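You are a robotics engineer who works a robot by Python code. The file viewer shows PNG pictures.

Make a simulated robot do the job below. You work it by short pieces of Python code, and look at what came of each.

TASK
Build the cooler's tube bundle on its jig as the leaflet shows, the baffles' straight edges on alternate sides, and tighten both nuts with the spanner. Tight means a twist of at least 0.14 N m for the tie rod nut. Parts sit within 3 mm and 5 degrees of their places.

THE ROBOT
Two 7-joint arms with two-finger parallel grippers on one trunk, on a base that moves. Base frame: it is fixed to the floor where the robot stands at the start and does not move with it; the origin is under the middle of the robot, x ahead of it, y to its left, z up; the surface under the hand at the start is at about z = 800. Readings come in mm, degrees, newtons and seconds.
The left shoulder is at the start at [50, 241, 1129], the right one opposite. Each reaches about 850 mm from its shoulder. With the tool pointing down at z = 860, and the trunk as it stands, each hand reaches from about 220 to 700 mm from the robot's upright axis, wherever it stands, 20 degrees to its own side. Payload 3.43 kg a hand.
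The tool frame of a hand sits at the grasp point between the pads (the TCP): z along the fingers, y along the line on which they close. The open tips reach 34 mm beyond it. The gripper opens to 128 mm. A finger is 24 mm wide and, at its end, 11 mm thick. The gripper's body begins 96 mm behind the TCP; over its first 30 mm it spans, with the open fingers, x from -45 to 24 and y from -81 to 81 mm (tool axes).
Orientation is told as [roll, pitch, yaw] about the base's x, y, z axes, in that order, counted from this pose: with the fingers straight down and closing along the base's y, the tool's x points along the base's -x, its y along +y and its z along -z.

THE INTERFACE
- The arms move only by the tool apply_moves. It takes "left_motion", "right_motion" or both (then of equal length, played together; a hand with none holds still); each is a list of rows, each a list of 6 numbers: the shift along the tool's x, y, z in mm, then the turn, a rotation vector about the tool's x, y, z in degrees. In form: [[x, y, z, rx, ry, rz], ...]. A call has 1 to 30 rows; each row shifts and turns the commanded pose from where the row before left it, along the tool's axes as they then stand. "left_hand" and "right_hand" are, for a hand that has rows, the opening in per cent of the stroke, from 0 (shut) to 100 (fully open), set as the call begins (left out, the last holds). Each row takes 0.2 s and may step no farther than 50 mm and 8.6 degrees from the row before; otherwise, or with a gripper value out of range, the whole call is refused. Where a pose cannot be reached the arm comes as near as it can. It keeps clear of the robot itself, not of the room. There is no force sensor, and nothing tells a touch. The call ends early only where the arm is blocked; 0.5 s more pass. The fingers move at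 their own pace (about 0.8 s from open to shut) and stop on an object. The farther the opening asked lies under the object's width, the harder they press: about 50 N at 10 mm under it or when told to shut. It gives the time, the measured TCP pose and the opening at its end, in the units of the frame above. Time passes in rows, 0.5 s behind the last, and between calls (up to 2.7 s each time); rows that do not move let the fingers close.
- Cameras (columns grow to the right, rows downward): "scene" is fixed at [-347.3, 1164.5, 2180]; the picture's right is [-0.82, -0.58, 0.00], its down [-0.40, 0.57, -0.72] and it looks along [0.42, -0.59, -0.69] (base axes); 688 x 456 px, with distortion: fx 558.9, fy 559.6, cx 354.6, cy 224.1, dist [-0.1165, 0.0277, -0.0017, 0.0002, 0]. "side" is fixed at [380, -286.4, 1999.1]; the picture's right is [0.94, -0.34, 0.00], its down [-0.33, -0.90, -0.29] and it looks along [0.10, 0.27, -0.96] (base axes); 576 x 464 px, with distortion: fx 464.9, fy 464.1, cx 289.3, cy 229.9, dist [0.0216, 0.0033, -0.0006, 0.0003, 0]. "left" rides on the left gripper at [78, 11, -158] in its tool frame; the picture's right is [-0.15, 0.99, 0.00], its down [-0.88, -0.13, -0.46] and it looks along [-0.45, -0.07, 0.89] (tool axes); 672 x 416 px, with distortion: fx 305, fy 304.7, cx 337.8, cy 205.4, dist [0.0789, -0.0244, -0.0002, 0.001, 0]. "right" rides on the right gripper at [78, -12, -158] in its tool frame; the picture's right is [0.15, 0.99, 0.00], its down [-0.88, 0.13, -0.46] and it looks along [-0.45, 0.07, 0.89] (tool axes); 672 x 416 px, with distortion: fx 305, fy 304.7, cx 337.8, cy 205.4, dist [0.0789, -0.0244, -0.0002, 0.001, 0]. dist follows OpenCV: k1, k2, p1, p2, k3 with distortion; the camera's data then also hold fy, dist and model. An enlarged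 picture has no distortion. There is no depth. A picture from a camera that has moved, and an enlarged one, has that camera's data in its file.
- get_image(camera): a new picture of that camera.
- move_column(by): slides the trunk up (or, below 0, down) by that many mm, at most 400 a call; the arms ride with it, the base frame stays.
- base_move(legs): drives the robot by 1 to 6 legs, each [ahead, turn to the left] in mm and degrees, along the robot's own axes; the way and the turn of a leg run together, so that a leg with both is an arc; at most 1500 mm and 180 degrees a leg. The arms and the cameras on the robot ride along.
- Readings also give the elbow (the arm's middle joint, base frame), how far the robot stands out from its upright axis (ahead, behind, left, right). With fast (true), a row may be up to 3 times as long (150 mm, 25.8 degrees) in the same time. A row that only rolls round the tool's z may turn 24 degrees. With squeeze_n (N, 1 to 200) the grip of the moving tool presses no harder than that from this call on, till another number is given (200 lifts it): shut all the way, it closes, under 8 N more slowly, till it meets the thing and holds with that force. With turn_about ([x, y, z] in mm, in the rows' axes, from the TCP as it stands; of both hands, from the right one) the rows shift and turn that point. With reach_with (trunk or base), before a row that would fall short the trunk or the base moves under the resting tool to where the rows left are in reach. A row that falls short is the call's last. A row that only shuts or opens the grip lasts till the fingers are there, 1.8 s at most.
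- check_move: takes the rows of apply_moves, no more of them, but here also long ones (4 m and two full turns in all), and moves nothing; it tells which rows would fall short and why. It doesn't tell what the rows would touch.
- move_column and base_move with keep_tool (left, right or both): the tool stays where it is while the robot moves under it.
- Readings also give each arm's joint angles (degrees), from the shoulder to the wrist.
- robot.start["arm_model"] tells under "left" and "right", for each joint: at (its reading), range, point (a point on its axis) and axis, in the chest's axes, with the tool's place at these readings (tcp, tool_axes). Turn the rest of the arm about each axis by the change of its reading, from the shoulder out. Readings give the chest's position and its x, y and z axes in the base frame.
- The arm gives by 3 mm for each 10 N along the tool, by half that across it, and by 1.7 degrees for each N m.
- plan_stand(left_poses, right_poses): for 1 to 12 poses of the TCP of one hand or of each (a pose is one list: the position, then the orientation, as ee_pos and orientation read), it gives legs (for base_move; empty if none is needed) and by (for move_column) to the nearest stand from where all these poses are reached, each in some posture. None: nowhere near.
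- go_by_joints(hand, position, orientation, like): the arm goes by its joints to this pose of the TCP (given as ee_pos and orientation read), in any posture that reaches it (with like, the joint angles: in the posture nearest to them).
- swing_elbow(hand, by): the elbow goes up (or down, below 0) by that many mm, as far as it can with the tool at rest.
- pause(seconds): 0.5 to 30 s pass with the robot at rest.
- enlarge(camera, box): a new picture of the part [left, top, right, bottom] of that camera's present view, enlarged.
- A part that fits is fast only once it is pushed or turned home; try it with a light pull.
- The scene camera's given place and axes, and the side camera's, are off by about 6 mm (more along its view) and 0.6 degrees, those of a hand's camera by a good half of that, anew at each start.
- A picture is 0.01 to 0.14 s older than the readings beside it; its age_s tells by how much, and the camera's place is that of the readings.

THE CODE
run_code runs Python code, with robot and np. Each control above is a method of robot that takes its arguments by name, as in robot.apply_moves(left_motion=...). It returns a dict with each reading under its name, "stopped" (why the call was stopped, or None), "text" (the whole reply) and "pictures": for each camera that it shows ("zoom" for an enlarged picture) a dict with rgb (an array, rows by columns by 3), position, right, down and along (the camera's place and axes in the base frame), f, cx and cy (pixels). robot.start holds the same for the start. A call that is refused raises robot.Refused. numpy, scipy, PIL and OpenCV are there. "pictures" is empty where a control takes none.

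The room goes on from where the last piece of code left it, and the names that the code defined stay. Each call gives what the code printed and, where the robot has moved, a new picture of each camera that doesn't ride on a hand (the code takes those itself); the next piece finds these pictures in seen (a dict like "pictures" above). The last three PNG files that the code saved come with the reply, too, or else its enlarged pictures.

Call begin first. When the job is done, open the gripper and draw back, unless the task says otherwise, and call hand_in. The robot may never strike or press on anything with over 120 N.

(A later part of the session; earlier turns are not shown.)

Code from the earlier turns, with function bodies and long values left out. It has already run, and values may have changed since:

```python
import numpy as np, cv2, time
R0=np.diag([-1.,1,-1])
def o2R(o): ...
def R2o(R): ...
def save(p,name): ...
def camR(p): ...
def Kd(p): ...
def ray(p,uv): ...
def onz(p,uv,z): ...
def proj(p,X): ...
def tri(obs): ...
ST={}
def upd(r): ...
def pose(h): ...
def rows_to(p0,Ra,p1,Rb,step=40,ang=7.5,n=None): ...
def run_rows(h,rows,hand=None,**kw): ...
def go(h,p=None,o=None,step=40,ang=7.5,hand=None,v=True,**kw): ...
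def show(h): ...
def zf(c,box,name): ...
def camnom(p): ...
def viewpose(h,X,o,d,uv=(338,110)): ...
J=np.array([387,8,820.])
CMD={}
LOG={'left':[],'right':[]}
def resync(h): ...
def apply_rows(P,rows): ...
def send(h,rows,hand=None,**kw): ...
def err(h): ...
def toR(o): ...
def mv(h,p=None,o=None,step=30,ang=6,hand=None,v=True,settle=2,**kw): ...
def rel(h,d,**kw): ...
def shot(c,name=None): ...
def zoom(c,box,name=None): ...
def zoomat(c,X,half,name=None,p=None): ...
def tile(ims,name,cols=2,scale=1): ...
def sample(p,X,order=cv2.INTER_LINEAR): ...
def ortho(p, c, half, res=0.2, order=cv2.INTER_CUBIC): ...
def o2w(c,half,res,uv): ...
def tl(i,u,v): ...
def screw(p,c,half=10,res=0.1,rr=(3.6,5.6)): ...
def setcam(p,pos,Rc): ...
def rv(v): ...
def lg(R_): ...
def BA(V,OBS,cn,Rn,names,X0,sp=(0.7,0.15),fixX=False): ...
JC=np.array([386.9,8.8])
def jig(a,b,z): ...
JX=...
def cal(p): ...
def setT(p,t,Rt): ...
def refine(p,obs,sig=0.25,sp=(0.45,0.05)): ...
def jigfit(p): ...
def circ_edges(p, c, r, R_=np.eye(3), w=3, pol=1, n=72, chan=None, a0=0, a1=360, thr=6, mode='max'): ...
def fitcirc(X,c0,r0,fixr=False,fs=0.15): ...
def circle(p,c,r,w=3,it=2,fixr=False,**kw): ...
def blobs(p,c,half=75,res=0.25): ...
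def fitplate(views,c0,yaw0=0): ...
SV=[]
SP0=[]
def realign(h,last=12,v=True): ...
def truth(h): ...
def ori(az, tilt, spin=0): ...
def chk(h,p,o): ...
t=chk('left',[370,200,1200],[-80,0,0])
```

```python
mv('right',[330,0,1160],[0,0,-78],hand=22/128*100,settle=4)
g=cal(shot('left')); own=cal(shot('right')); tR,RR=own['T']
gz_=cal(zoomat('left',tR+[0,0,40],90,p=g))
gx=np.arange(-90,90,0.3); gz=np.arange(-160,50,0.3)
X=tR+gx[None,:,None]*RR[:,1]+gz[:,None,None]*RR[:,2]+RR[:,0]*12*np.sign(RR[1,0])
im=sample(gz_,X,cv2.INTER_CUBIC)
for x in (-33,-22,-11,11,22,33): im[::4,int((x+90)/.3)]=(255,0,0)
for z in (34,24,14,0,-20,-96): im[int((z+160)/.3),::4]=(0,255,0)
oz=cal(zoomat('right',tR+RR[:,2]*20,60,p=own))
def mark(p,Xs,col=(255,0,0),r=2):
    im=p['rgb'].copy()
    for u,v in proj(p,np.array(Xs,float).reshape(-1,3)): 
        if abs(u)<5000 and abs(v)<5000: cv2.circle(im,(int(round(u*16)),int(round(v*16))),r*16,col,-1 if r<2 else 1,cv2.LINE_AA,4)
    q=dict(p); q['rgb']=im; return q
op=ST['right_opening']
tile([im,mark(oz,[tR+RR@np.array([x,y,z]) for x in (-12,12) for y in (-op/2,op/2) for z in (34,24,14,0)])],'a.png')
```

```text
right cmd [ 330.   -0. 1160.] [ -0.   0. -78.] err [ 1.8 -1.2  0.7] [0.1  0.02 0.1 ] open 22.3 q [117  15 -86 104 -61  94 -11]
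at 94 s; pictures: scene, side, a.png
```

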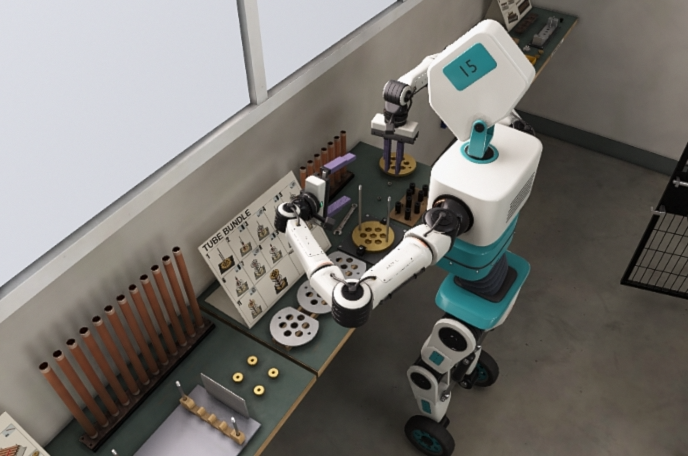

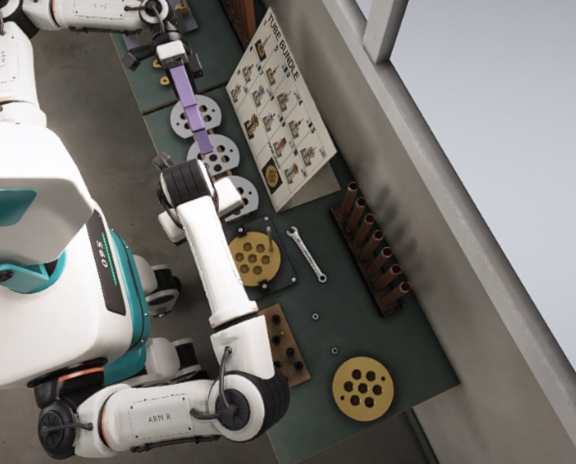

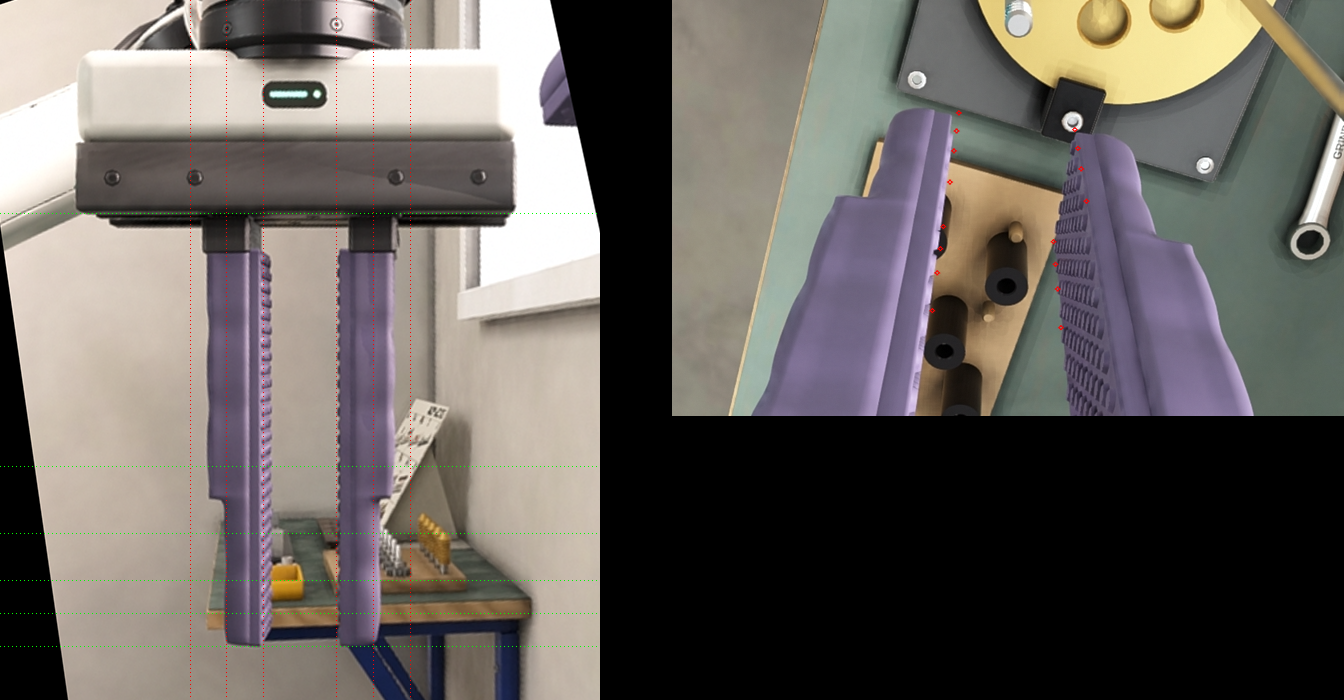

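```python
def multicirc(views,c,r,**kw):
    c=np.array(c,float)
    for it in range(2):
        obs=[];rs=[]
        for p in views:
            f=circle(p,c,r,**kw)
            if f is not None and f[2]>0.35: obs.append((p,proj(p,f[0]))); rs.append((round(f[1],2),round(f[2],2)))
        if len(obs)<2: return c,None,rs
        c,e=tri(obs)
    return c,e,rs
SP=[]
for X in SP0:
    c,e,rs=multicirc([SV[i][1] for i in range(3)],[X[0],X[1],850],10.8,pol=0,w=2.5,thr=4); print(c,e,rs); SP.append(c)
    c,e,rs=multicirc([SV[i][1] for i in range(3)],c,4.9,pol=1,w=2,thr=4); print('    ',c,e,rs)
PEG=[]
for a,b in (((112,411),(730-613,443)),((364,397),(975-613,427)),((489,390),(1098-613,420)),((482,237),(1091-613,272))):
    X,e=tri([(SV[i][1],proj(SV[i][1],o2w([368,-228,852],110,0.36,uv))) for i,uv in ((0,a),(1,b))]); print('peg',X,e)
for a,b in (((65,468),(687-613,510)),((548,439),(1153-613,480))):
    X,e=tri([(SV[i][1],proj(SV[i][1],o2w([368,-228,852],110,0.36,uv))) for i,uv in ((0,a),(1,b))]); print('tray',X,e)
```

```text
[ 360.18 -301.33  850.13] [0.26, 0.38, 0.18] [(np.float64(10.87), 1.0), (np.float64(10.91), 0.92), (np.float64(10.86), 1.0)]
     [ 359.93 -301.27  850.34] [0.34, 0.54, 0.42] [(np.float64(4.59), 0.88), (np.float64(4.95), 0.68), (np.float64(4.57), 0.74)]
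[ 356.56 -263.72  850.01] [0.22, 0.4, 0.23] [(np.float64(10.89), 1.0), (np.float64(10.9), 0.9), (np.float64(10.89), 0.99)]
     [ 356.38 -263.68  849.54] [0.11, 0.39, 0.32] [(np.float64(5.0), 0.67), (np.float64(4.43), 0.71), (np.float64(4.54), 0.78)]
[ 334.78 -199.88  849.96] [0.19, 0.36, 0.27] [(np.float64(10.88), 1.0), (np.float64(10.92), 0.9), (np.float64(10.89), 0.85)]
     [ 334.58 -199.92  850.46] [0.13, 0.42, 0.46] [(np.float64(4.91), 0.74), (np.float64(4.96), 0.82), (np.float64(4.61), 0.51)]
[ 345.73 -151.77  850.  ] [0.15, 0.32, 0.3] [(np.float64(10.89), 1.0), (np.float64(10.93), 0.9), (np.float64(10.91), 0.81)]
     [ 345.67 -151.77  850.33] [0.16, 0.32, 0.31] [(np.float64(4.94), 0.86), (np.float64(4.92), 0.86), (np.float64(4.81), 0.65)]
[ 405.35 -282.42  850.17] [0.17, 0.36, 0.2] [(np.float64(10.93), 0.97), (np.float64(10.89), 0.86), (np.float64(10.89), 0.96)]
     [ 405.18 -282.38  849.85] [0.29, 0.35, 0.32] [(np.float64(4.94), 0.72), (np.float64(4.39), 0.62), (np.float64(4.57), 0.69)]
[ 397.62 -246.    850.1 ] [0.12, 0.38, 0.26] [(np.float64(10.89), 1.0), (np.float64(10.87), 0.89), (np.float64(10.88), 0.88)]
     [ 397.57 -245.87  849.78] [0.18, 0.21, 0.05] [(np.float64(4.99), 0.71), (np.float64(4.39), 0.72), (np.float64(4.88), 0.74)]
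[ 375.31 -207.85  850.  ] [0.1, 0.33, 0.26] [(np.float64(10.91), 1.0), (np.float64(10.89), 0.9), (np.float64(10.89), 0.82)]
     [ 375.18 -207.62  849.7 ] [0.14, 0.19, 0.14] [(np.float64(4.89), 0.78), (np.float64(4.58), 0.38), (np.float64(4.8), 0.46)]
[ 391.8  -160.76  849.99] [0.07, 0.31, 0.3] [(np.float64(10.93), 0.92), (np.float64(10.89), 0.9), (np.float64(10.91), 0.92)]
     [ 391.76 -160.73  850.24] [0.04, 0.34, 0.34] [(np.float64(4.93), 0.94), (np.float64(4.87), 0.72), (np.float64(4.91), 0.62)]
peg [ 331.58 -149.58  820.27] [0.03, 0.03]
peg [ 337.   -249.41  822.81] [0.19, 0.19]
peg [ 339.74 -298.81  823.01] [0.02, 0.02]
peg [ 400.36 -296.29  821.56] [0.02, 0.02]
tray [ 308.64 -126.42  806.11] [0.07, 0.07]
tray [ 320.62 -325.41  808.58] [0.11, 0.11]
at 94 s; pictures: none, as the robot has not moved
```

```python
lib8=r'''
def finger_pts(t,R_,op):
    P=[]
    for s in (-1,1):
        for z in np.arange(34,-60,-2.):
            th=11 if z>-10 else 16
            for x in np.linspace(-12,12,7):
                for y in (op/2,op/2+th/2,op/2+th): P.append([x,s*y,z])
    return t+np.array(P)@R_.T
def clearance(t,R_,op,cyls):
    P=finger_pts(t,R_,op); best=99
    for c,r in cyls:
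        dr=np.linalg.norm(P[:,:2]-c[:2],axis=1)-r; dz=P[:,2]-c[2]
        d=np.where(dz>0,np.hypot(np.maximum(dr,0),dz),dr); best=min(best,d.min())
    return best
def now(h): return cal(shot(h))['T']
def servo(h,p,o,tol=0.6,n=3,meas=None,pt=np.zeros(3),gain=0.8,rot=True,v=True,**kw):
    # bring tool point pt to p with orientation o
    Rb=toR(o); p=np.array(p,float)
    for i in range(n+1):
        t,Rt=(meas or now)(h); e=p-(t+Rt@pt); er=lg(Rb@Rt.T)
        if (np.linalg.norm(e)<tol and (np.linalg.norm(er)<0.3 or not rot)) or i==n: break
        g=1 if np.linalg.norm(e)>4 else gain
        Rn_=rv(er*(1 if np.linalg.norm(er)>1 else 0.8))@CMD[h][1] if (rot and np.linalg.norm(er)>0.2) else CMD[h][1]
        r=mv(h,CMD[h][0]+CMD[h][1]@pt+g*e-Rn_@pt,Rn_,v=False,**kw)
        if r['stopped']: break
    if v: print(h,'servo',i,'err',-e,-er,'q',np.round(ST[h+'_joint angles']).astype(int))
    return t,Rt
def grip(h,mm,n=5,**kw):
    r=send(h,[[0.]*6]*n,hand=float(np.clip(mm/128*100,0,100)),**kw); print(h,'opening',ST[h+'_opening']); return r
def must(r):
    if r['stopped']: raise RuntimeError('stopped: '+str(r['stopped']))
    return r
'''
open('lib8.py','w').write(lib8); exec(lib8)
PEG=[np.array(x) for x in ([331,-149.6,823],[337,-249.4,823],[340,-299,823],[400.3,-296,823],[391,-146,823],[394,-196,823])]
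GP=np.array([0,0,22.])
left_sp=list(range(8))
def spclear(i,az,op=30):
    R_=ori(az,35); t=SP[i]-[0,0,6]-R_@GP
    return clearance(t,R_,op,[(SP[j],11) for j in left_sp if j!=i]+[(p,3) for p in PEG])
for i in range(8): print(i,SP[i],[round(spclear(i,az),1) for az in range(0,121,15)])
print(chk('left',[300,200,1120],ori(-50,60,90)))
print(chk('left',[300,200,1120],ori(-50,60,180)))
print(R2o(ori(-50,60,90)),R2o(ori(-50,60,-90)))
```

```text
0 [ 360.18 -301.33  850.13] [np.float64(0.6), np.float64(0.3), np.float64(-2.6), np.float64(-3.0), np.float64(3.1), np.float64(4.4), np.float64(5.0), np.float64(8.0), np.float64(6.7)]
1 [ 356.56 -263.72  850.01] [np.float64(0.6), np.float64(0.3), np.float64(-2.6), np.float64(-4.1), np.float64(0.8), np.float64(3.3), np.float64(4.1), np.float64(7.2), np.float64(3.7)]
2 [ 334.78 -199.88  849.96] [np.float64(11.1), np.float64(7.7), np.float64(3.4), np.float64(-0.6), np.float64(2.1), np.float64(4.2), np.float64(3.5), np.float64(0.1), np.float64(-0.4)]
3 [ 345.73 -151.77  850.  ] [np.float64(11.1), np.float64(7.1), np.float64(6.1), np.float64(5.0), np.float64(4.3), np.float64(4.3), np.float64(4.8), np.float64(5.3), np.float64(3.7)]
4 [ 405.35 -282.42  850.17] [np.float64(-0.6), np.float64(0.2), np.float64(-1.6), np.float64(-4.7), np.float64(0.0), np.float64(5.4), np.float64(8.2), np.float64(9.2), np.float64(6.2)]
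5 [ 397.62 -246.    850.1 ] [np.float64(-0.6), np.float64(0.2), np.float64(-1.6), np.float64(-5.2), np.float64(-1.1), np.float64(1.6), np.float64(4.1), np.float64(7.2), np.float64(4.9)]
6 [ 375.31 -207.85  850.  ] [np.float64(2.4), np.float64(5.6), np.float64(1.2), np.float64(-1.2), np.float64(1.7), np.float64(2.1), np.float64(3.5), np.float64(0.2), np.float64(0.6)]
7 [ 391.8  -160.76  849.99] [np.float64(4.3), np.float64(5.2), np.float64(5.2), np.float64(3.8), np.float64(7.4), np.float64(9.8), np.float64(9.1), np.float64(5.6), np.float64(6.0)]
left hand would fall short: row 7, 8, 9, 10, 11, 12, 13, 14, 15, 16, 17 (row 7: joint 6, 7 at its end (1 is at the shoulder); short by 4.0 mm and 6.0 degrees; the last pose is in reach with the trunk moved by -150.0 mm; with reach_with the robot looks for a place from which the rows are in reach)
left hand would fall short: row 8, 9, 10, 11, 12 (row 8: joint 4 at its end (1 is at the shoulder); short by 3.0 mm and 2.0 degrees; the last pose is in reach with the trunk moved by -150.0 mm; with reach_with the robot looks for a place from which the rows are in reach)
[  60.   -0. -140.] [-60.   0.  40.]
at 94 s; pictures: scene, side
```

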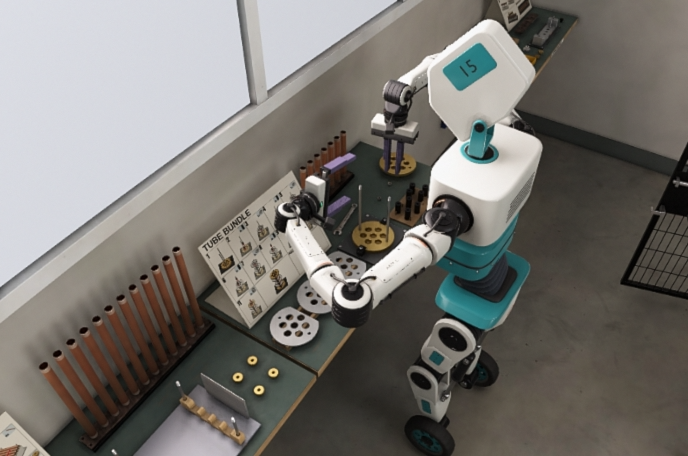

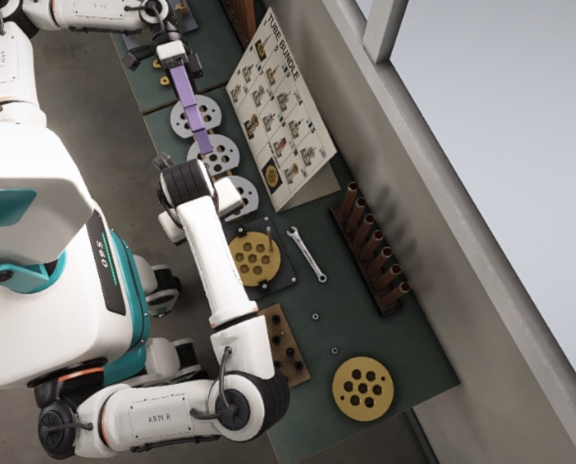

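```python
must(mv('left',[370,230,1150],[-65,0,0]))
must(mv('right',[380,-200,1130],[0,0,0],hand=30/1.28))
Rs=ori(90,35)
i=0; g=SP[i]-[0,0,6]
print(chk('right',g+[0,0,120]-Rs@GP,Rs))
must(mv('right',g+[0,0,120]-Rs@GP,Rs))
must(mv('right',g+[0,0,35]-Rs@GP,Rs))
servo('right',g+[0,0,35],Rs,pt=GP)
p=cal(zoomat('right',SP[i]+[0,0,10],70))
print(circle(p,SP[i],10.9,pol=0,w=2.5,thr=4),SP[i])
save(mark(p,SP),'a.png')
```

```text
left cmd [ 370.  230. 1150.] [-65.   0.   0.] err [ 0.6  0.2 -0.4] [ 0.1 -0.3  0.2] open 128.0 q [  96   87  -91  111  -27   70 -165]
right cmd [ 380. -200. 1130.] [ 0.  0. -0.] err [-1.3  1.1  1.5] [ 0.  -0.1  0.3] open 30.4 q [ 106   49  -81  115  -71  104 -111]
right hand would fall short: row 6, 7, 8, 9, 10 (row 6: joint 7 at its end (1 is at the shoulder); short by 18.0 mm and 9.0 degrees; another posture of the arm reaches the last pose; with reach_with the robot looks for a place from which the rows are in reach)
right cmd [ 360.18 -313.95  982.15] [ -0. -35.  90.] err [11.32 57.95 75.05] [-13.75  13.75 -43.25] open 30.4 q [  54   71  -37  127  -83   93 -172]
right cmd [ 360.18 -313.95  897.15] [ -0. -35.  90.] err [  1.22  54.35 134.75] [-13.82  13.83 -43.55] open 30.4 q [  34   66  -19  130  -89   98 -173]
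right servo 3 err [  3.33  49.58 131.08] [-13.75  13.81 -43.56] q [  34   66  -19  130  -89   98 -172]
(array([ 360.28, -301.73,  850.13]), np.float64(10.89692290663781), 1.0) [ 360.18 -301.33  850.13]
at 103 s; pictures: scene, side, a.png
```

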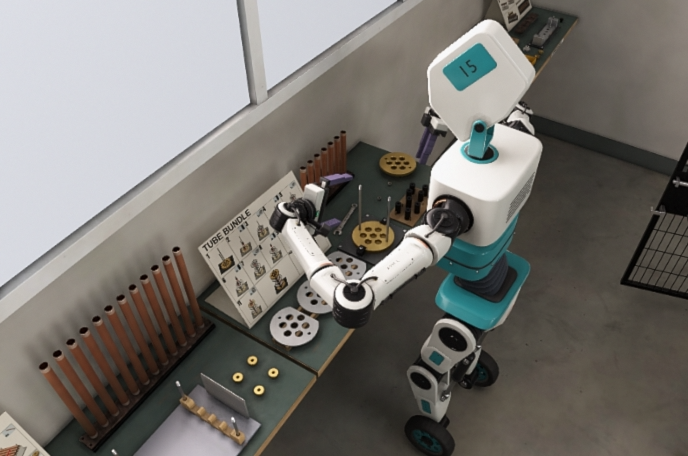

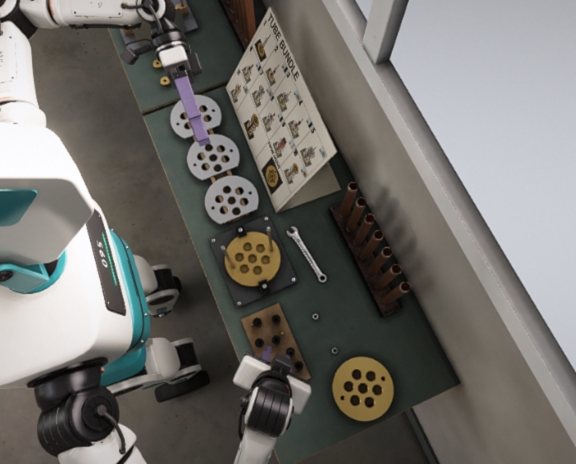

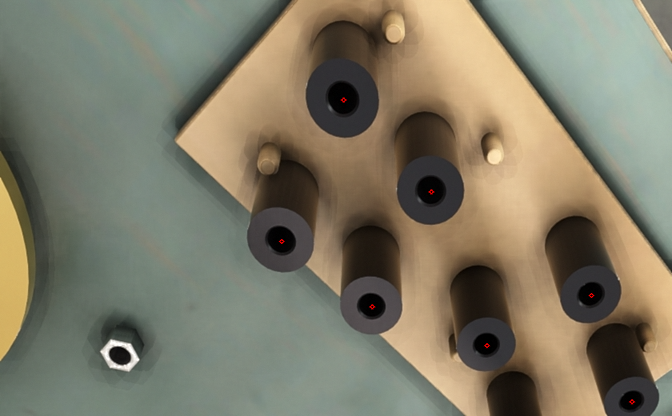

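```python
lib9=r'''
def send(h,rows,hand=None,check=True,lim=12,**kw):
    r=None
    for i in range(0,len(rows),30):
        rr=rows[i:i+30]
        if check and np.abs(np.array(rr)).sum()>3:
            t=robot.check_move(**{h+'_motion':rr})['text']
            if not t.startswith('every'): raise RuntimeError('not sent: '+t)
        a={h+'_motion':rr}
        if hand is not None: a[h+'_hand']=float(hand)
        r=upd(robot.apply_moves(**a,**kw)); ST['text']=r['text']
        CMD[h]=apply_rows(CMD[h],rr)
        if r['stopped']: print(r['text']); resync(h); raise RuntimeError('stopped')
        e=err(h)
        if np.linalg.norm(e[0])>lim or np.linalg.norm(e[1])>4: print(r['text']); raise RuntimeError('off command %s %s'%e)
    LOG[h].append((CMD[h],pose(h)))
    return r
'''
open('lib9.py','w').write(lib9); exec(lib9)
show('right')
r=upd(robot.apply_moves(right_motion=[[0,0,0,0,0,0]]*2)); print(r['text'])
p0=pose('right')
r=upd(robot.apply_moves(right_motion=[[0,0,-10,0,0,8]]*3+[[0]*6]*2)); print(r['text'][:900])
print(apply_rows(p0,[[0,0,-10,0,0,8]]*3)[0],R2o(apply_rows(p0,[[0,0,-10,0,0,8]]*3)[1]))
```

```text
right [ 360.7 -258.5 1032. ] [  7.7 -17.3  42.6] open 30.4 q [  34   66  -19  130  -89   98 -172] t 102.5
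time_s: 103.0
left_ee_pos: [370.1, 229.2, 1149.4]
left_orientation: [-65.0, -0.3, 0.2]
left_opening: 128.0
left_joint angles: [100.5, 86.5, -96.1, 111.0, -26.4, 69.5, -165.4]
left_elbow: [87.5, 548.5, 1228.3]
right_ee_pos: [360.7, -258.4, 1032.0]
right_orientation: [7.7, -17.3, 42.6]
right_opening: 30.4
right_joint angles: [34.3, 65.6, -18.9, 129.7, -89.3, 98.0, -172.5]
right_elbow: [139.9, -517.7, 1121.3]
right joints allow a turn about the tool's z of: [340.0, 0.0]
trunk travel left (down, up): [-396.0, 6.0]
robot x, y, heading: [0.5, -0.5, -0.0]
stands out: [415.0, 280.0, 608.0, 594.0]
chest position: [0.3, -1.5, 1222.9]
chest axes: [[1.0, 0.0, 0.0], [0.0, 1.0, 0.0], [0.0, 0.0, 1.0]]
time_s: 104.3
left_ee_pos: [370.1, 229.3, 1149.5]
left_orientation: [-65.0, -0.3, 0.2]
left_opening: 128.0
left_joint angles: [100.6, 86.5, -96.0, 110.9, -26.4, 69.6, -165.3]
left_elbow: [87.5, 548.5, 1228.3]
right_ee_pos: [356.5, -266.1, 1057.8]
right_orientation: [14.1, -12.7, 18.4]
right_opening: 30.4
right_joint angles: [38.9, 68.1, -18.3, 129.0, -83.9, 100.0, -148.2]
right_elbow: [141.0, -525.0, 1139.0]
right joints allow a turn about the tool's z of: [320.0, -20.0]
trunk travel left (down, up): [-396.0, 6.0]
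robot x, y, heading: [0.5, -0.5, -0.0]
stands out: [415.0, 280.0, 608.0, 599.0]
chest position: [0.2, 0.8, 1222.1]
chest axes: [[1.0, 0.0, 0.0], [0.0, 1.0, 0.0], [0.0, 0.0, 1.0]]
[ 356.91 -267.34 1060.38] [ 14.11 -12.69  18.2 ]
at 104 s; pictures: scene, side
```

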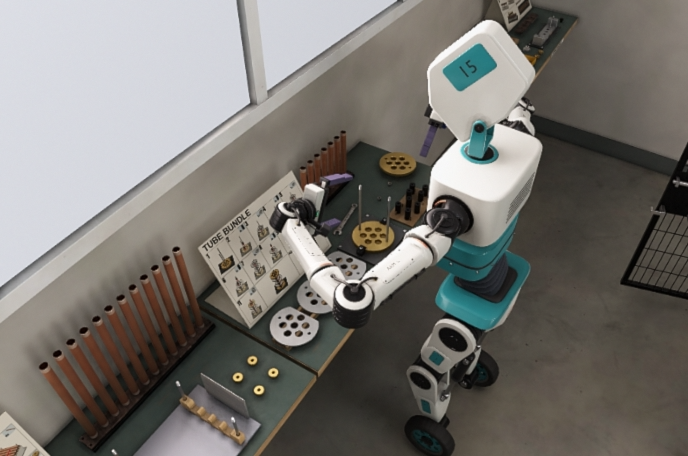

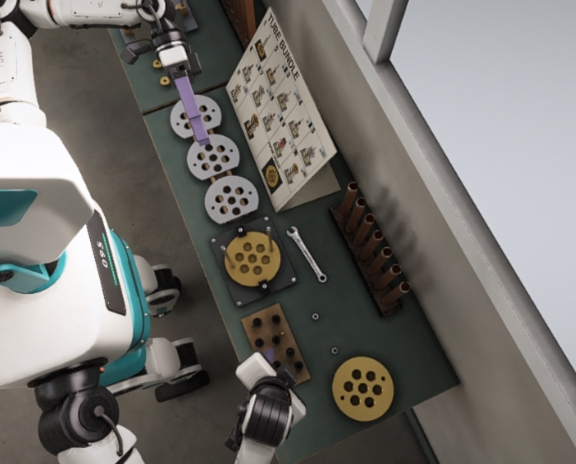

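```python
resync('right')
TILT=25
def spclear(i,az,op=30):
    R_=ori(az,TILT,180); t=SP[i]-[0,0,7]-R_@GP
    return clearance(t,R_,op,[(SP[j],11) for j in left_sp if j!=i]+[(p,3) for p in PEG])
for i in range(8): print(i,SP[i],[float(round(spclear(i,az),1)) for az in range(60,121,15)])
Rs=ori(90,TILT,180)
i=0; g=SP[i]-[0,0,7]
mv('right',[360,-290,1030],[15,0,-40])
mv('right',g+[0,0,120]-Rs@GP,Rs)
mv('right',g+[0,0,35]-Rs@GP,Rs)
realign('right',3)
servo('right',g+[0,0,35],Rs,pt=GP)
p=cal(zoomat('right',SP[i]+[0,0,10],70))
print(circle(p,SP[i],10.9,pol=0,w=2.5,thr=4),SP[i])
save(mark(p,SP),'a.png')
```

```text
0 [ 360.18 -301.33  850.13] [3.9, 4.2, 6.1, 8.2, 7.4]
1 [ 356.56 -263.72  850.01] [3.1, 3.9, 4.2, 7.2, 6.2]
2 [ 334.78 -199.88  849.96] [2.1, 4.2, 3.5, 0.3, 0.8]
3 [ 345.73 -151.77  850.  ] [4.1, 4.2, 5.9, 5.6, 5.7]
4 [ 405.35 -282.42  850.17] [0.8, 6.3, 8.3, 7.3, 4.7]
5 [ 397.62 -246.    850.1 ] [0.6, 3.3, 4.1, 7.2, 7.4]
6 [ 375.31 -207.85  850.  ] [2.1, 4.2, 3.5, 0.3, 1.3]
7 [ 391.8  -160.76  849.99] [7.4, 9.8, 9.1, 5.8, 6.6]
right cmd [ 360. -290. 1030.] [ 15.   0. -40.] err [ 0.3 -1.2  1.2] [-0.29  0.12 -0.2 ] open 30.4 q [ 35  72 -20 131 -91  97 -91]
right cmd [ 360.18 -310.63  983.07] [  0.  25. -90.] err [0.82 0.53 1.33] [-0.5   0.09 -0.36] open 30.4 q [ 21  78 -19 117 -78  85 -59]
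right cmd [ 360.18 -310.63  898.07] [  0.  25. -90.] err [ 0.12 -0.67 -0.47] [-0.5   0.09 -0.26] open 30.4 q [ 11  72 -22 113 -88  76 -65]
right realign [-0.43  0.1  -0.27] resid [0.3  0.88 0.85]
right servo 3 err [0.41 0.   0.36] [ 0.11 -0.09  0.19] q [ 11  73 -22 113 -87  76 -66]
(array([ 360.21, -300.74,  850.13]), np.float64(10.867645527547051), 1.0) [ 360.18 -301.33  850.13]
at 113 s; pictures: scene, side, a.png
```

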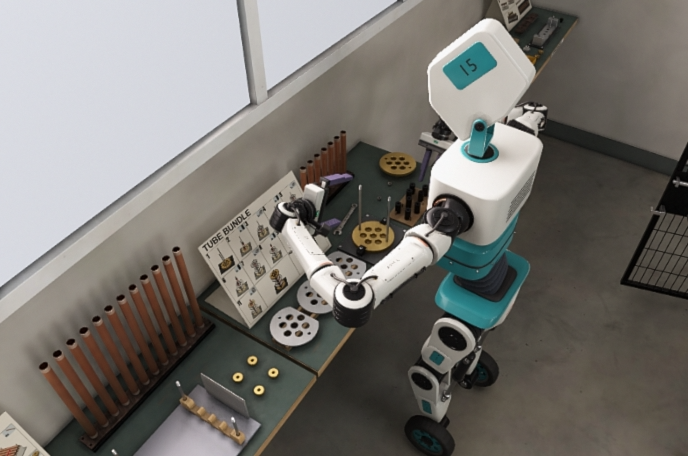

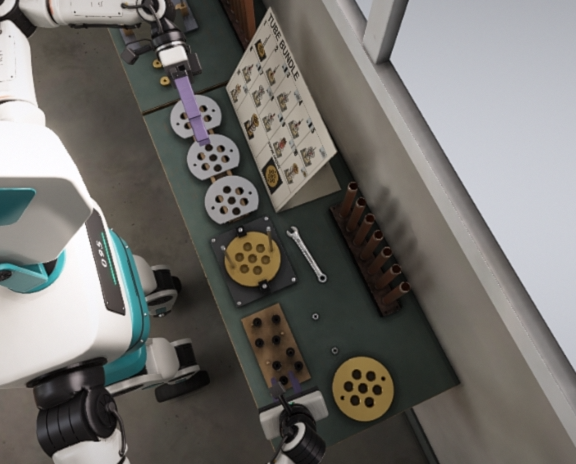

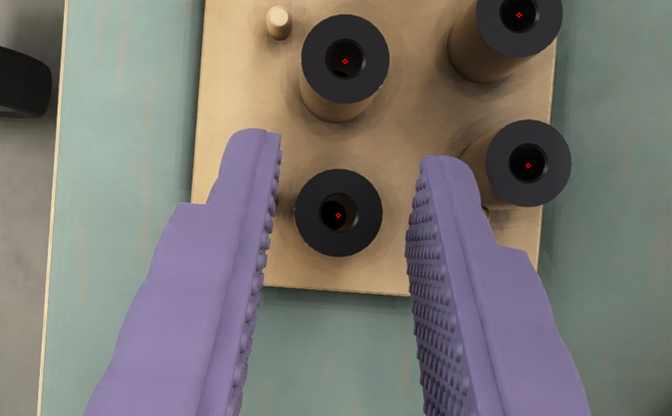

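```python
def sp_top(h,c,r=10.9,half=45,w=2.5,name=None,**kw):
    p=cal(zoomat(h,c,half)); f=circle(p,c,r,pol=0,w=w,thr=4,**kw)
    if name: save(p,name)
    return p,f
def intool(p,X): return p['T'][1].T@(np.array(X)-p['T'][0])
rel('right',[0,0,-35],step=10)
p,f=sp_top('right',SP[0]); print('before',f,intool(p,f[0]))
grip('right',0,n=6,squeeze_n=20)
p1,f=sp_top('right',SP[0]); print('gripped',f,intool(p1,f[0])); H=intool(p1,f[0]); AX=p1['T'][1].T@[0,0,-1]
rel('right',[0,0,60],step=15)
t,Rt=now('right'); p2,f=sp_top('right',t+Rt@H); print('lifted',f,intool(p2,f[0]))
tile([p,p1,p2],'a.png')
```

```text
right cmd [ 359.47 -311.01  863.42] [ -0.09  24.9  -90.23] err [ 0.03 -0.99 -0.92] [ 0.2  -0.08  0.39] open 30.4 q [  9  70 -24 110 -90  73 -68]
before (array([ 360.59, -301.09,  850.13]), np.float64(10.852117314652045), 1.0) [ 4.68  0.39 15.81]
right opening 20.7
gripped (array([ 360.35, -301.45,  850.13]), np.float64(10.877429213601479), 0.7916666666666666) [ 4.47 -0.52 16.65]
right cmd [ 359.47 -311.01  923.42] [ -0.09  24.9  -90.23] err [ 0.73  0.01 -0.72] [ 0.29 -0.17 -0.25] open 20.7 q [ 12  75 -20 114 -84  78 -64]
lifted (array([ 360.05, -299.18,  910.63]), np.float64(10.86969541457743), 0.8194444444444444) [ 4.46 -0.54 16.65]
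at 118 s; pictures: scene, side, a.png
```

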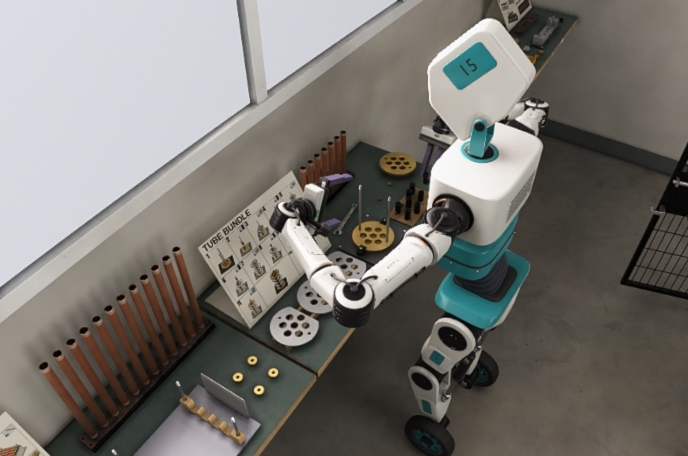

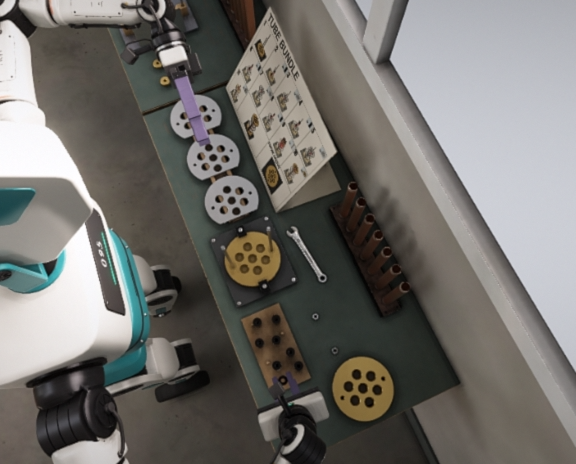

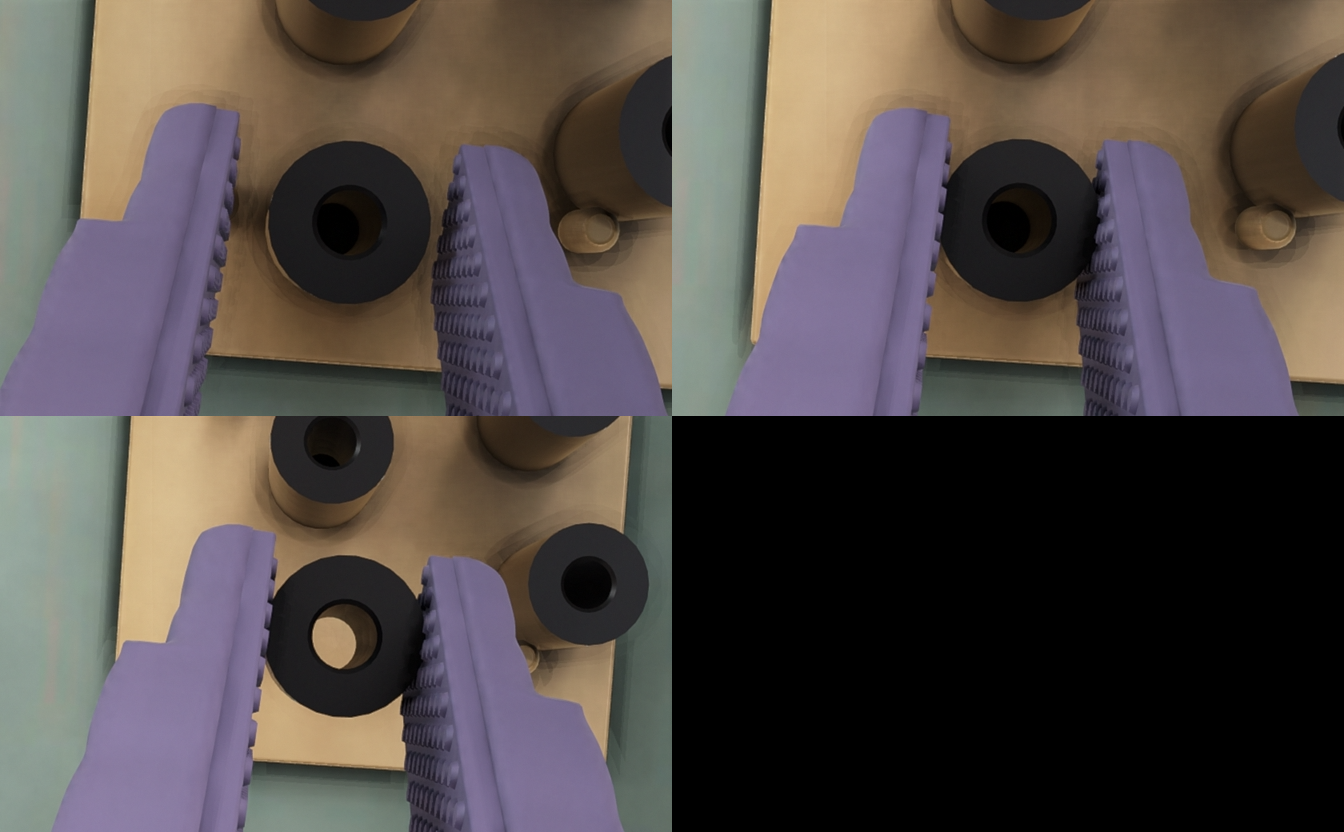

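```python
left_sp.remove(0)
BOT=H+42*AX
def jigmeas(h):
    q=jigfit(zoomat(h,[*JC,820],120)); return q['T']
rod=JX['rf']
mv('right',np.r_[380,-200,1070]-Rs@BOT,Rs)
mv('right',rod+[0,0,25]-Rs@BOT,Rs)
servo('right',rod+[0,0,6],Rs,pt=BOT,meas=jigmeas,tol=0.5)
q=jigfit(zoomat('right',[*JC,820],120)); print(q.get('fit'))
t,Rt=q['T']; z=setT(zoomat('right',t+Rt@H,35),t,Rt)
a=np.radians(np.arange(0,360,20)); ring=np.c_[np.cos(a),np.sin(a),0*a]
m=mark(z,rod+3*ring,r=1); m=mark(m,t+Rt@BOT+4.5*ring,(0,255,0),r=1)
sc=zoom('scene',[340,165,400,205])
tile([q,m,z,sc],'a.png')
```

```text
right cmd [ 380.51 -210.99 1125.2 ] [  0.  25. -90.] err [0.59 0.09 0.5 ] [ 0.1  -0.09  0.06] open 20.7 q [ 66  58 -37 116 -72 104 -30]
right cmd [ 441.31    1.17 1106.5 ] [  0.  25. -90.] err [-1.21 -2.27  1.  ] [ 0.1  -0.09  0.06] open 20.7 q [ 78  22 -57  99 -90  96 -16]
right servo 2 err [-0.19  0.1   0.12] [-0.13 -0.09  0.11] q [ 76  22 -58 100 -92  94 -16]
(5, array([ 0.47, -0.17, -0.12, -0.01, -0.03, -0.  ]), np.float64(0.044270146170951284))
at 123 s; pictures: scene, side, a.png
```

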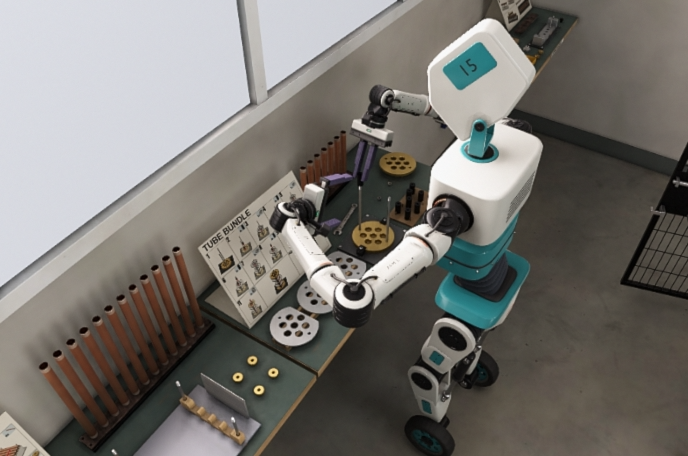

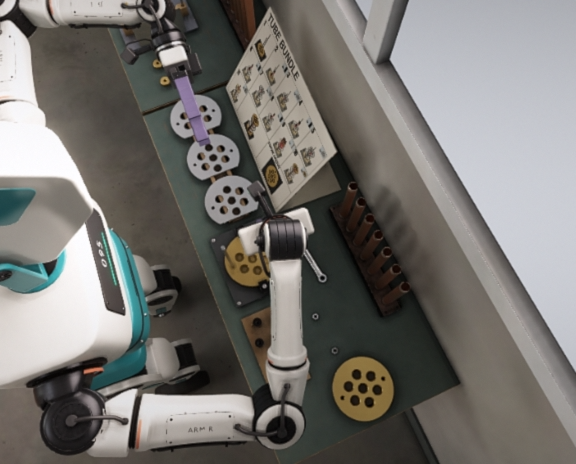

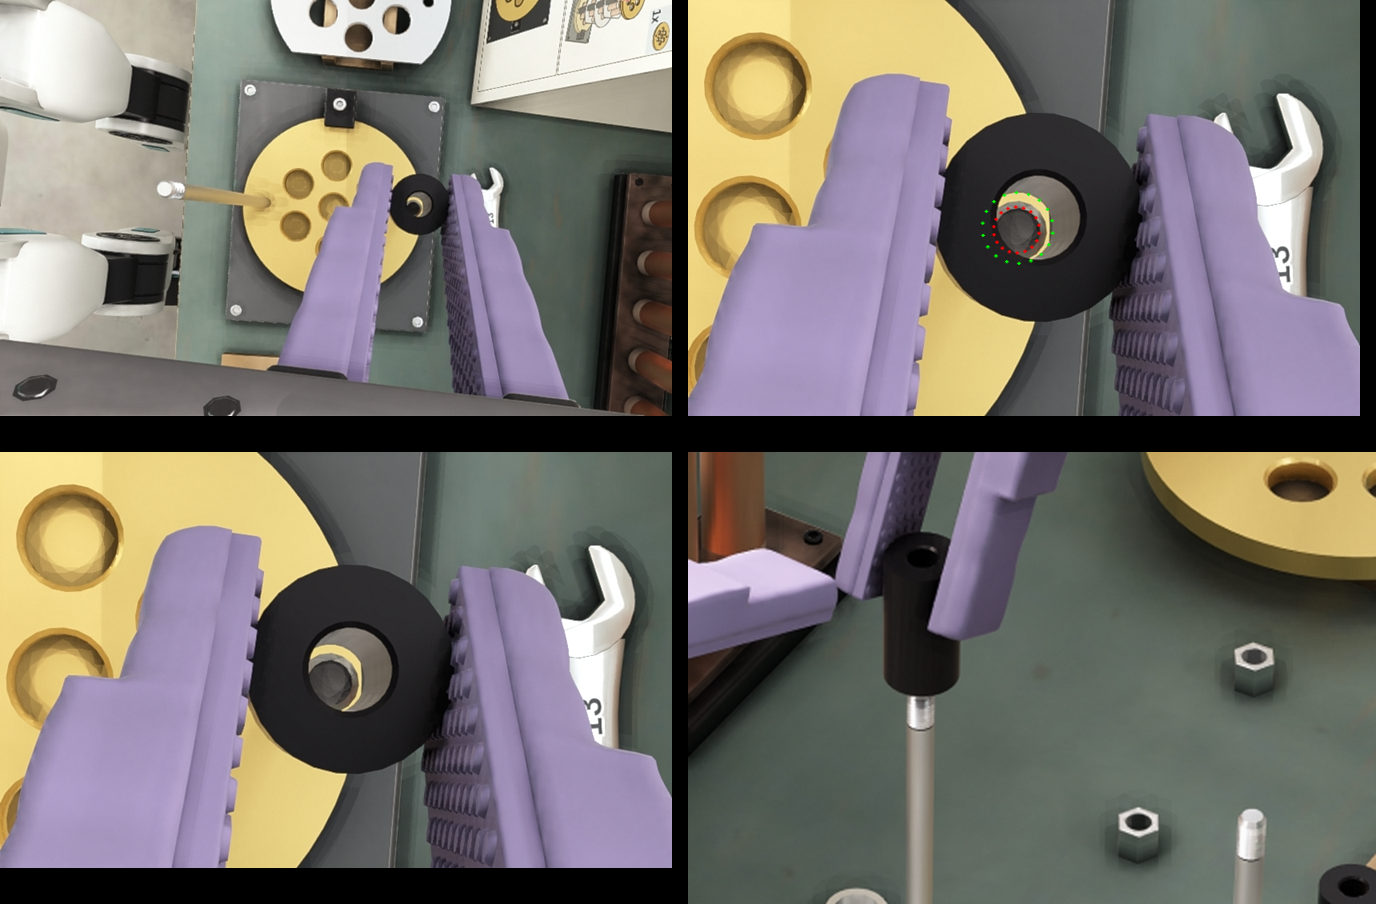

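```python
def sp_check(H,h='right'):
    t,Rt=now(h); p,f=sp_top(h,t+Rt@H,fixr=True); d=None if f is None else intool(p,f[0])-H
    return p,d
ims=[]
def slide(rod,H,BOT,zs):
    for zt in zs:
        t,Rt=now('right'); b=t+Rt@BOT
        rel('right',[0,0,zt-b[2]],step=4 if b[2]>1020 else 12,v=False)
        p,d=sp_check(H); t,Rt=p['T']; b=t+Rt@BOT
        print('bottom',b-[rod[0],rod[1],0],'err',err('right')[0],'in-hand shift',d); ims.append(p)
        if (d is not None and np.linalg.norm(d)>1.0) or abs(b[2]-zt)>2.5: raise RuntimeError('resistance')
slide(rod,H,BOT,[1021,1000,950,890,840])
tile(ims[-4:],'a.png')
```

```text
bottom [  -0.36    1.33 1021.48] err [-0.74 -0.95 -0.24] in-hand shift [0.05 0.02 0.02]
bottom [  -1.17    1.91 1000.44] err [-1.34 -0.35  0.74] in-hand shift [0.06 0.02 0.03]
bottom [  0.87   0.4  950.29] err [ 1.66 -1.95  0.48] in-hand shift [0.05 0.02 0.02]
bottom [ -0.33   0.82 890.28] err [-0.34 -1.55  1.26] in-hand shift [0.05 0.05 0.02]
bottom [ -0.23   1.18 839.69] err [-0.14 -1.15  0.55] in-hand shift [0.07 0.04 0.03]
at 131 s; pictures: scene, side, a.png
```

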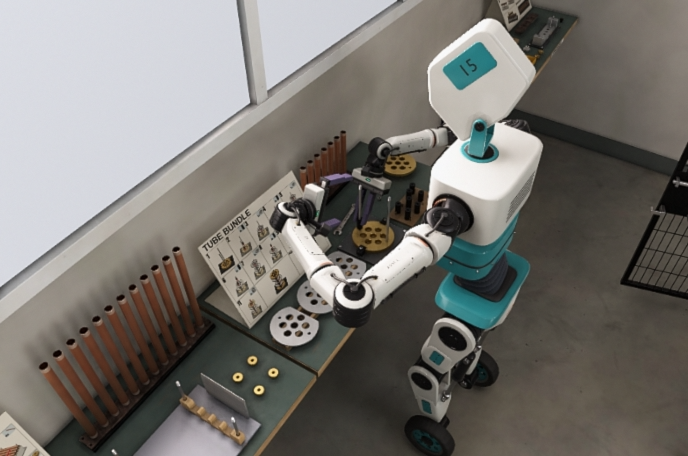

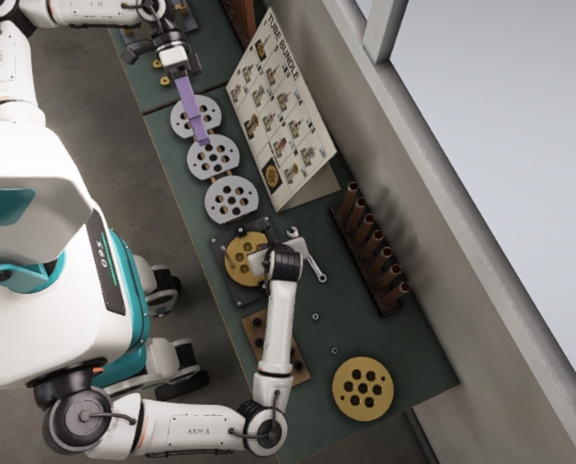

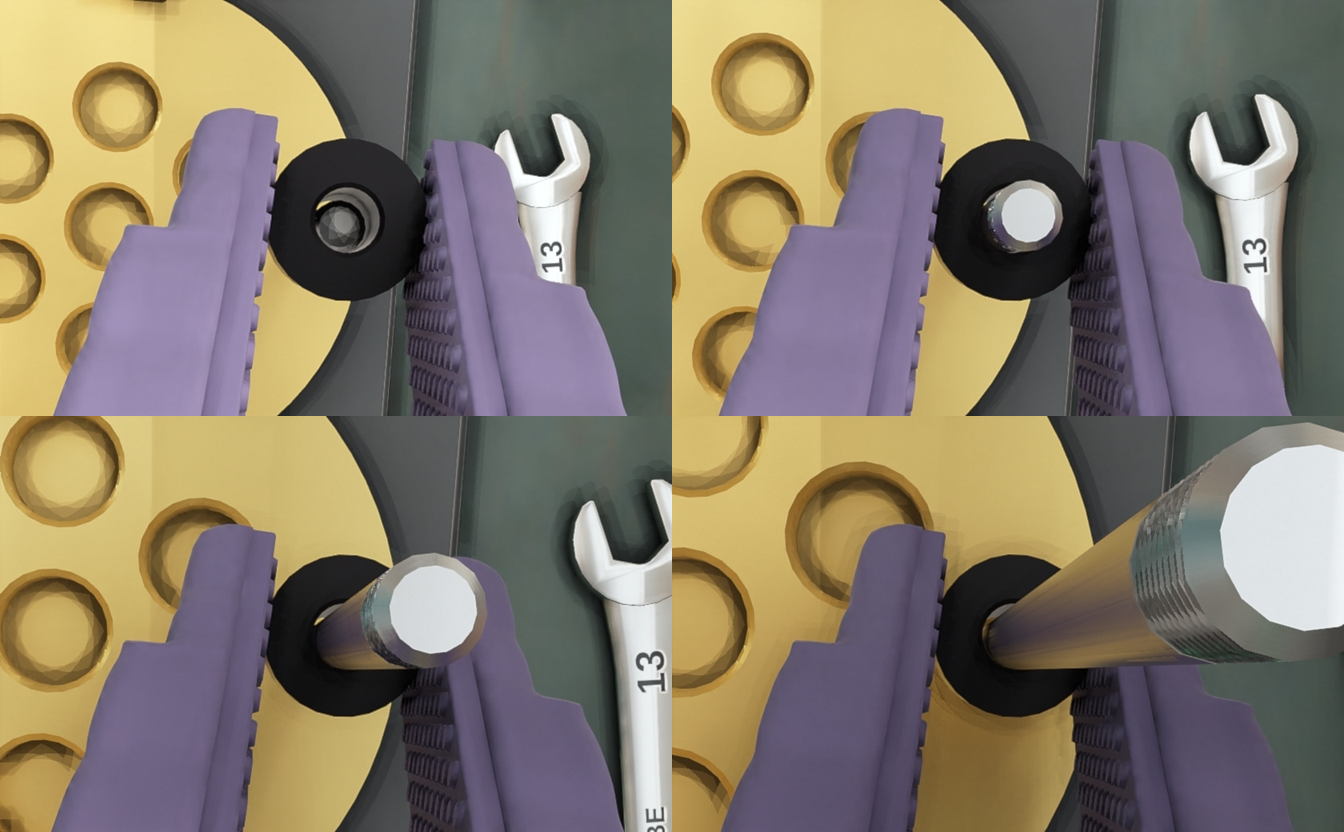

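```python
def sp_release():
    grip('right',32,n=4)
    rel('right',[0,-25,40],step=15,v=False)
    rel('right',[0,0,1090-CMD['right'][0][2]],v=False)
def sp_pick(i,az=90):
    global H,AX,BOT
    R_=ori(az,TILT,180); g=SP[i]-[0,0,7]; print('clear',spclear(i,az))
    mv('right',np.r_[g[:2],1070]-R_@GP,R_,hand=30/1.28,v=False)
    mv('right',g+[0,0,35]-R_@GP,R_,v=False)
    p,f=sp_top('right',SP[i],half=60)
    if np.linalg.norm(f[0]-SP[i])>2: raise RuntimeError('spacer moved %s'%(f,))
    servo('right',g+[0,0,30],R_,pt=GP,tol=0.8,n=2)
    rel('right',[0,0,-30],step=10,v=False)
    grip('right',0,n=6,squeeze_n=20)
    if not 19<ST['right_opening']<23: raise RuntimeError('no spacer')
    p1,f=sp_top('right',SP[i]); H=intool(p1,f[0]); AX=p1['T'][1].T@[0,0,-1]; BOT=H+42*AX
    rel('right',[0,0,60],step=15,v=False)
    p2,d=sp_check(H); print('H',H,'shift',d); ims.append(p2); left_sp.remove(i)
    if np.linalg.norm(d)>0.6: raise RuntimeError('shifted')
def sp_over(rod):
    c=CMD['right']; b=c[0]+c[1]@BOT
    mv('right',np.r_[b[:2],1060]-Rs@BOT,Rs,v=False,settle=0)
    mv('right',rod+[0,0,30]-Rs@BOT,Rs,v=False)
    rel('right',[0,0,-20],v=False)
    servo('right',rod+[0,0,5],Rs,pt=BOT,meas=jigmeas,tol=0.6)
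    ims.append(zoomat('right',now('right')[0]+Rs@H,35))
slide(rod,H,BOT,[829])
sp_release()
ims=[]
sp_pick(4); rod=JX['rn']; sp_over(rod)
ims.append(zoom('scene',[335,175,435,270]))
tile(ims,'a.png')
```

```text
bottom [ -0.22   1.49 828.19] err [-0.34 -1.05 -0.37] in-hand shift [0.08 0.04 0.03]
right opening 31.6
clear 10.51139583755827
right servo 1 err [-0.62  0.01  0.4 ] [0.05 0.   0.07] q [ 39  70 -51 105 -85  73 -64]
right opening 21.0
H [ 3.04 -0.54 15.76] shift [0.01 0.   0.01]
right servo 3 err [-0.89 -0.43 -0.1 ] [ 0.05 -0.08  0.12] q [ 77  28 -60 124 -88  91   3]
at 153 s; pictures: scene, side, a.png
```

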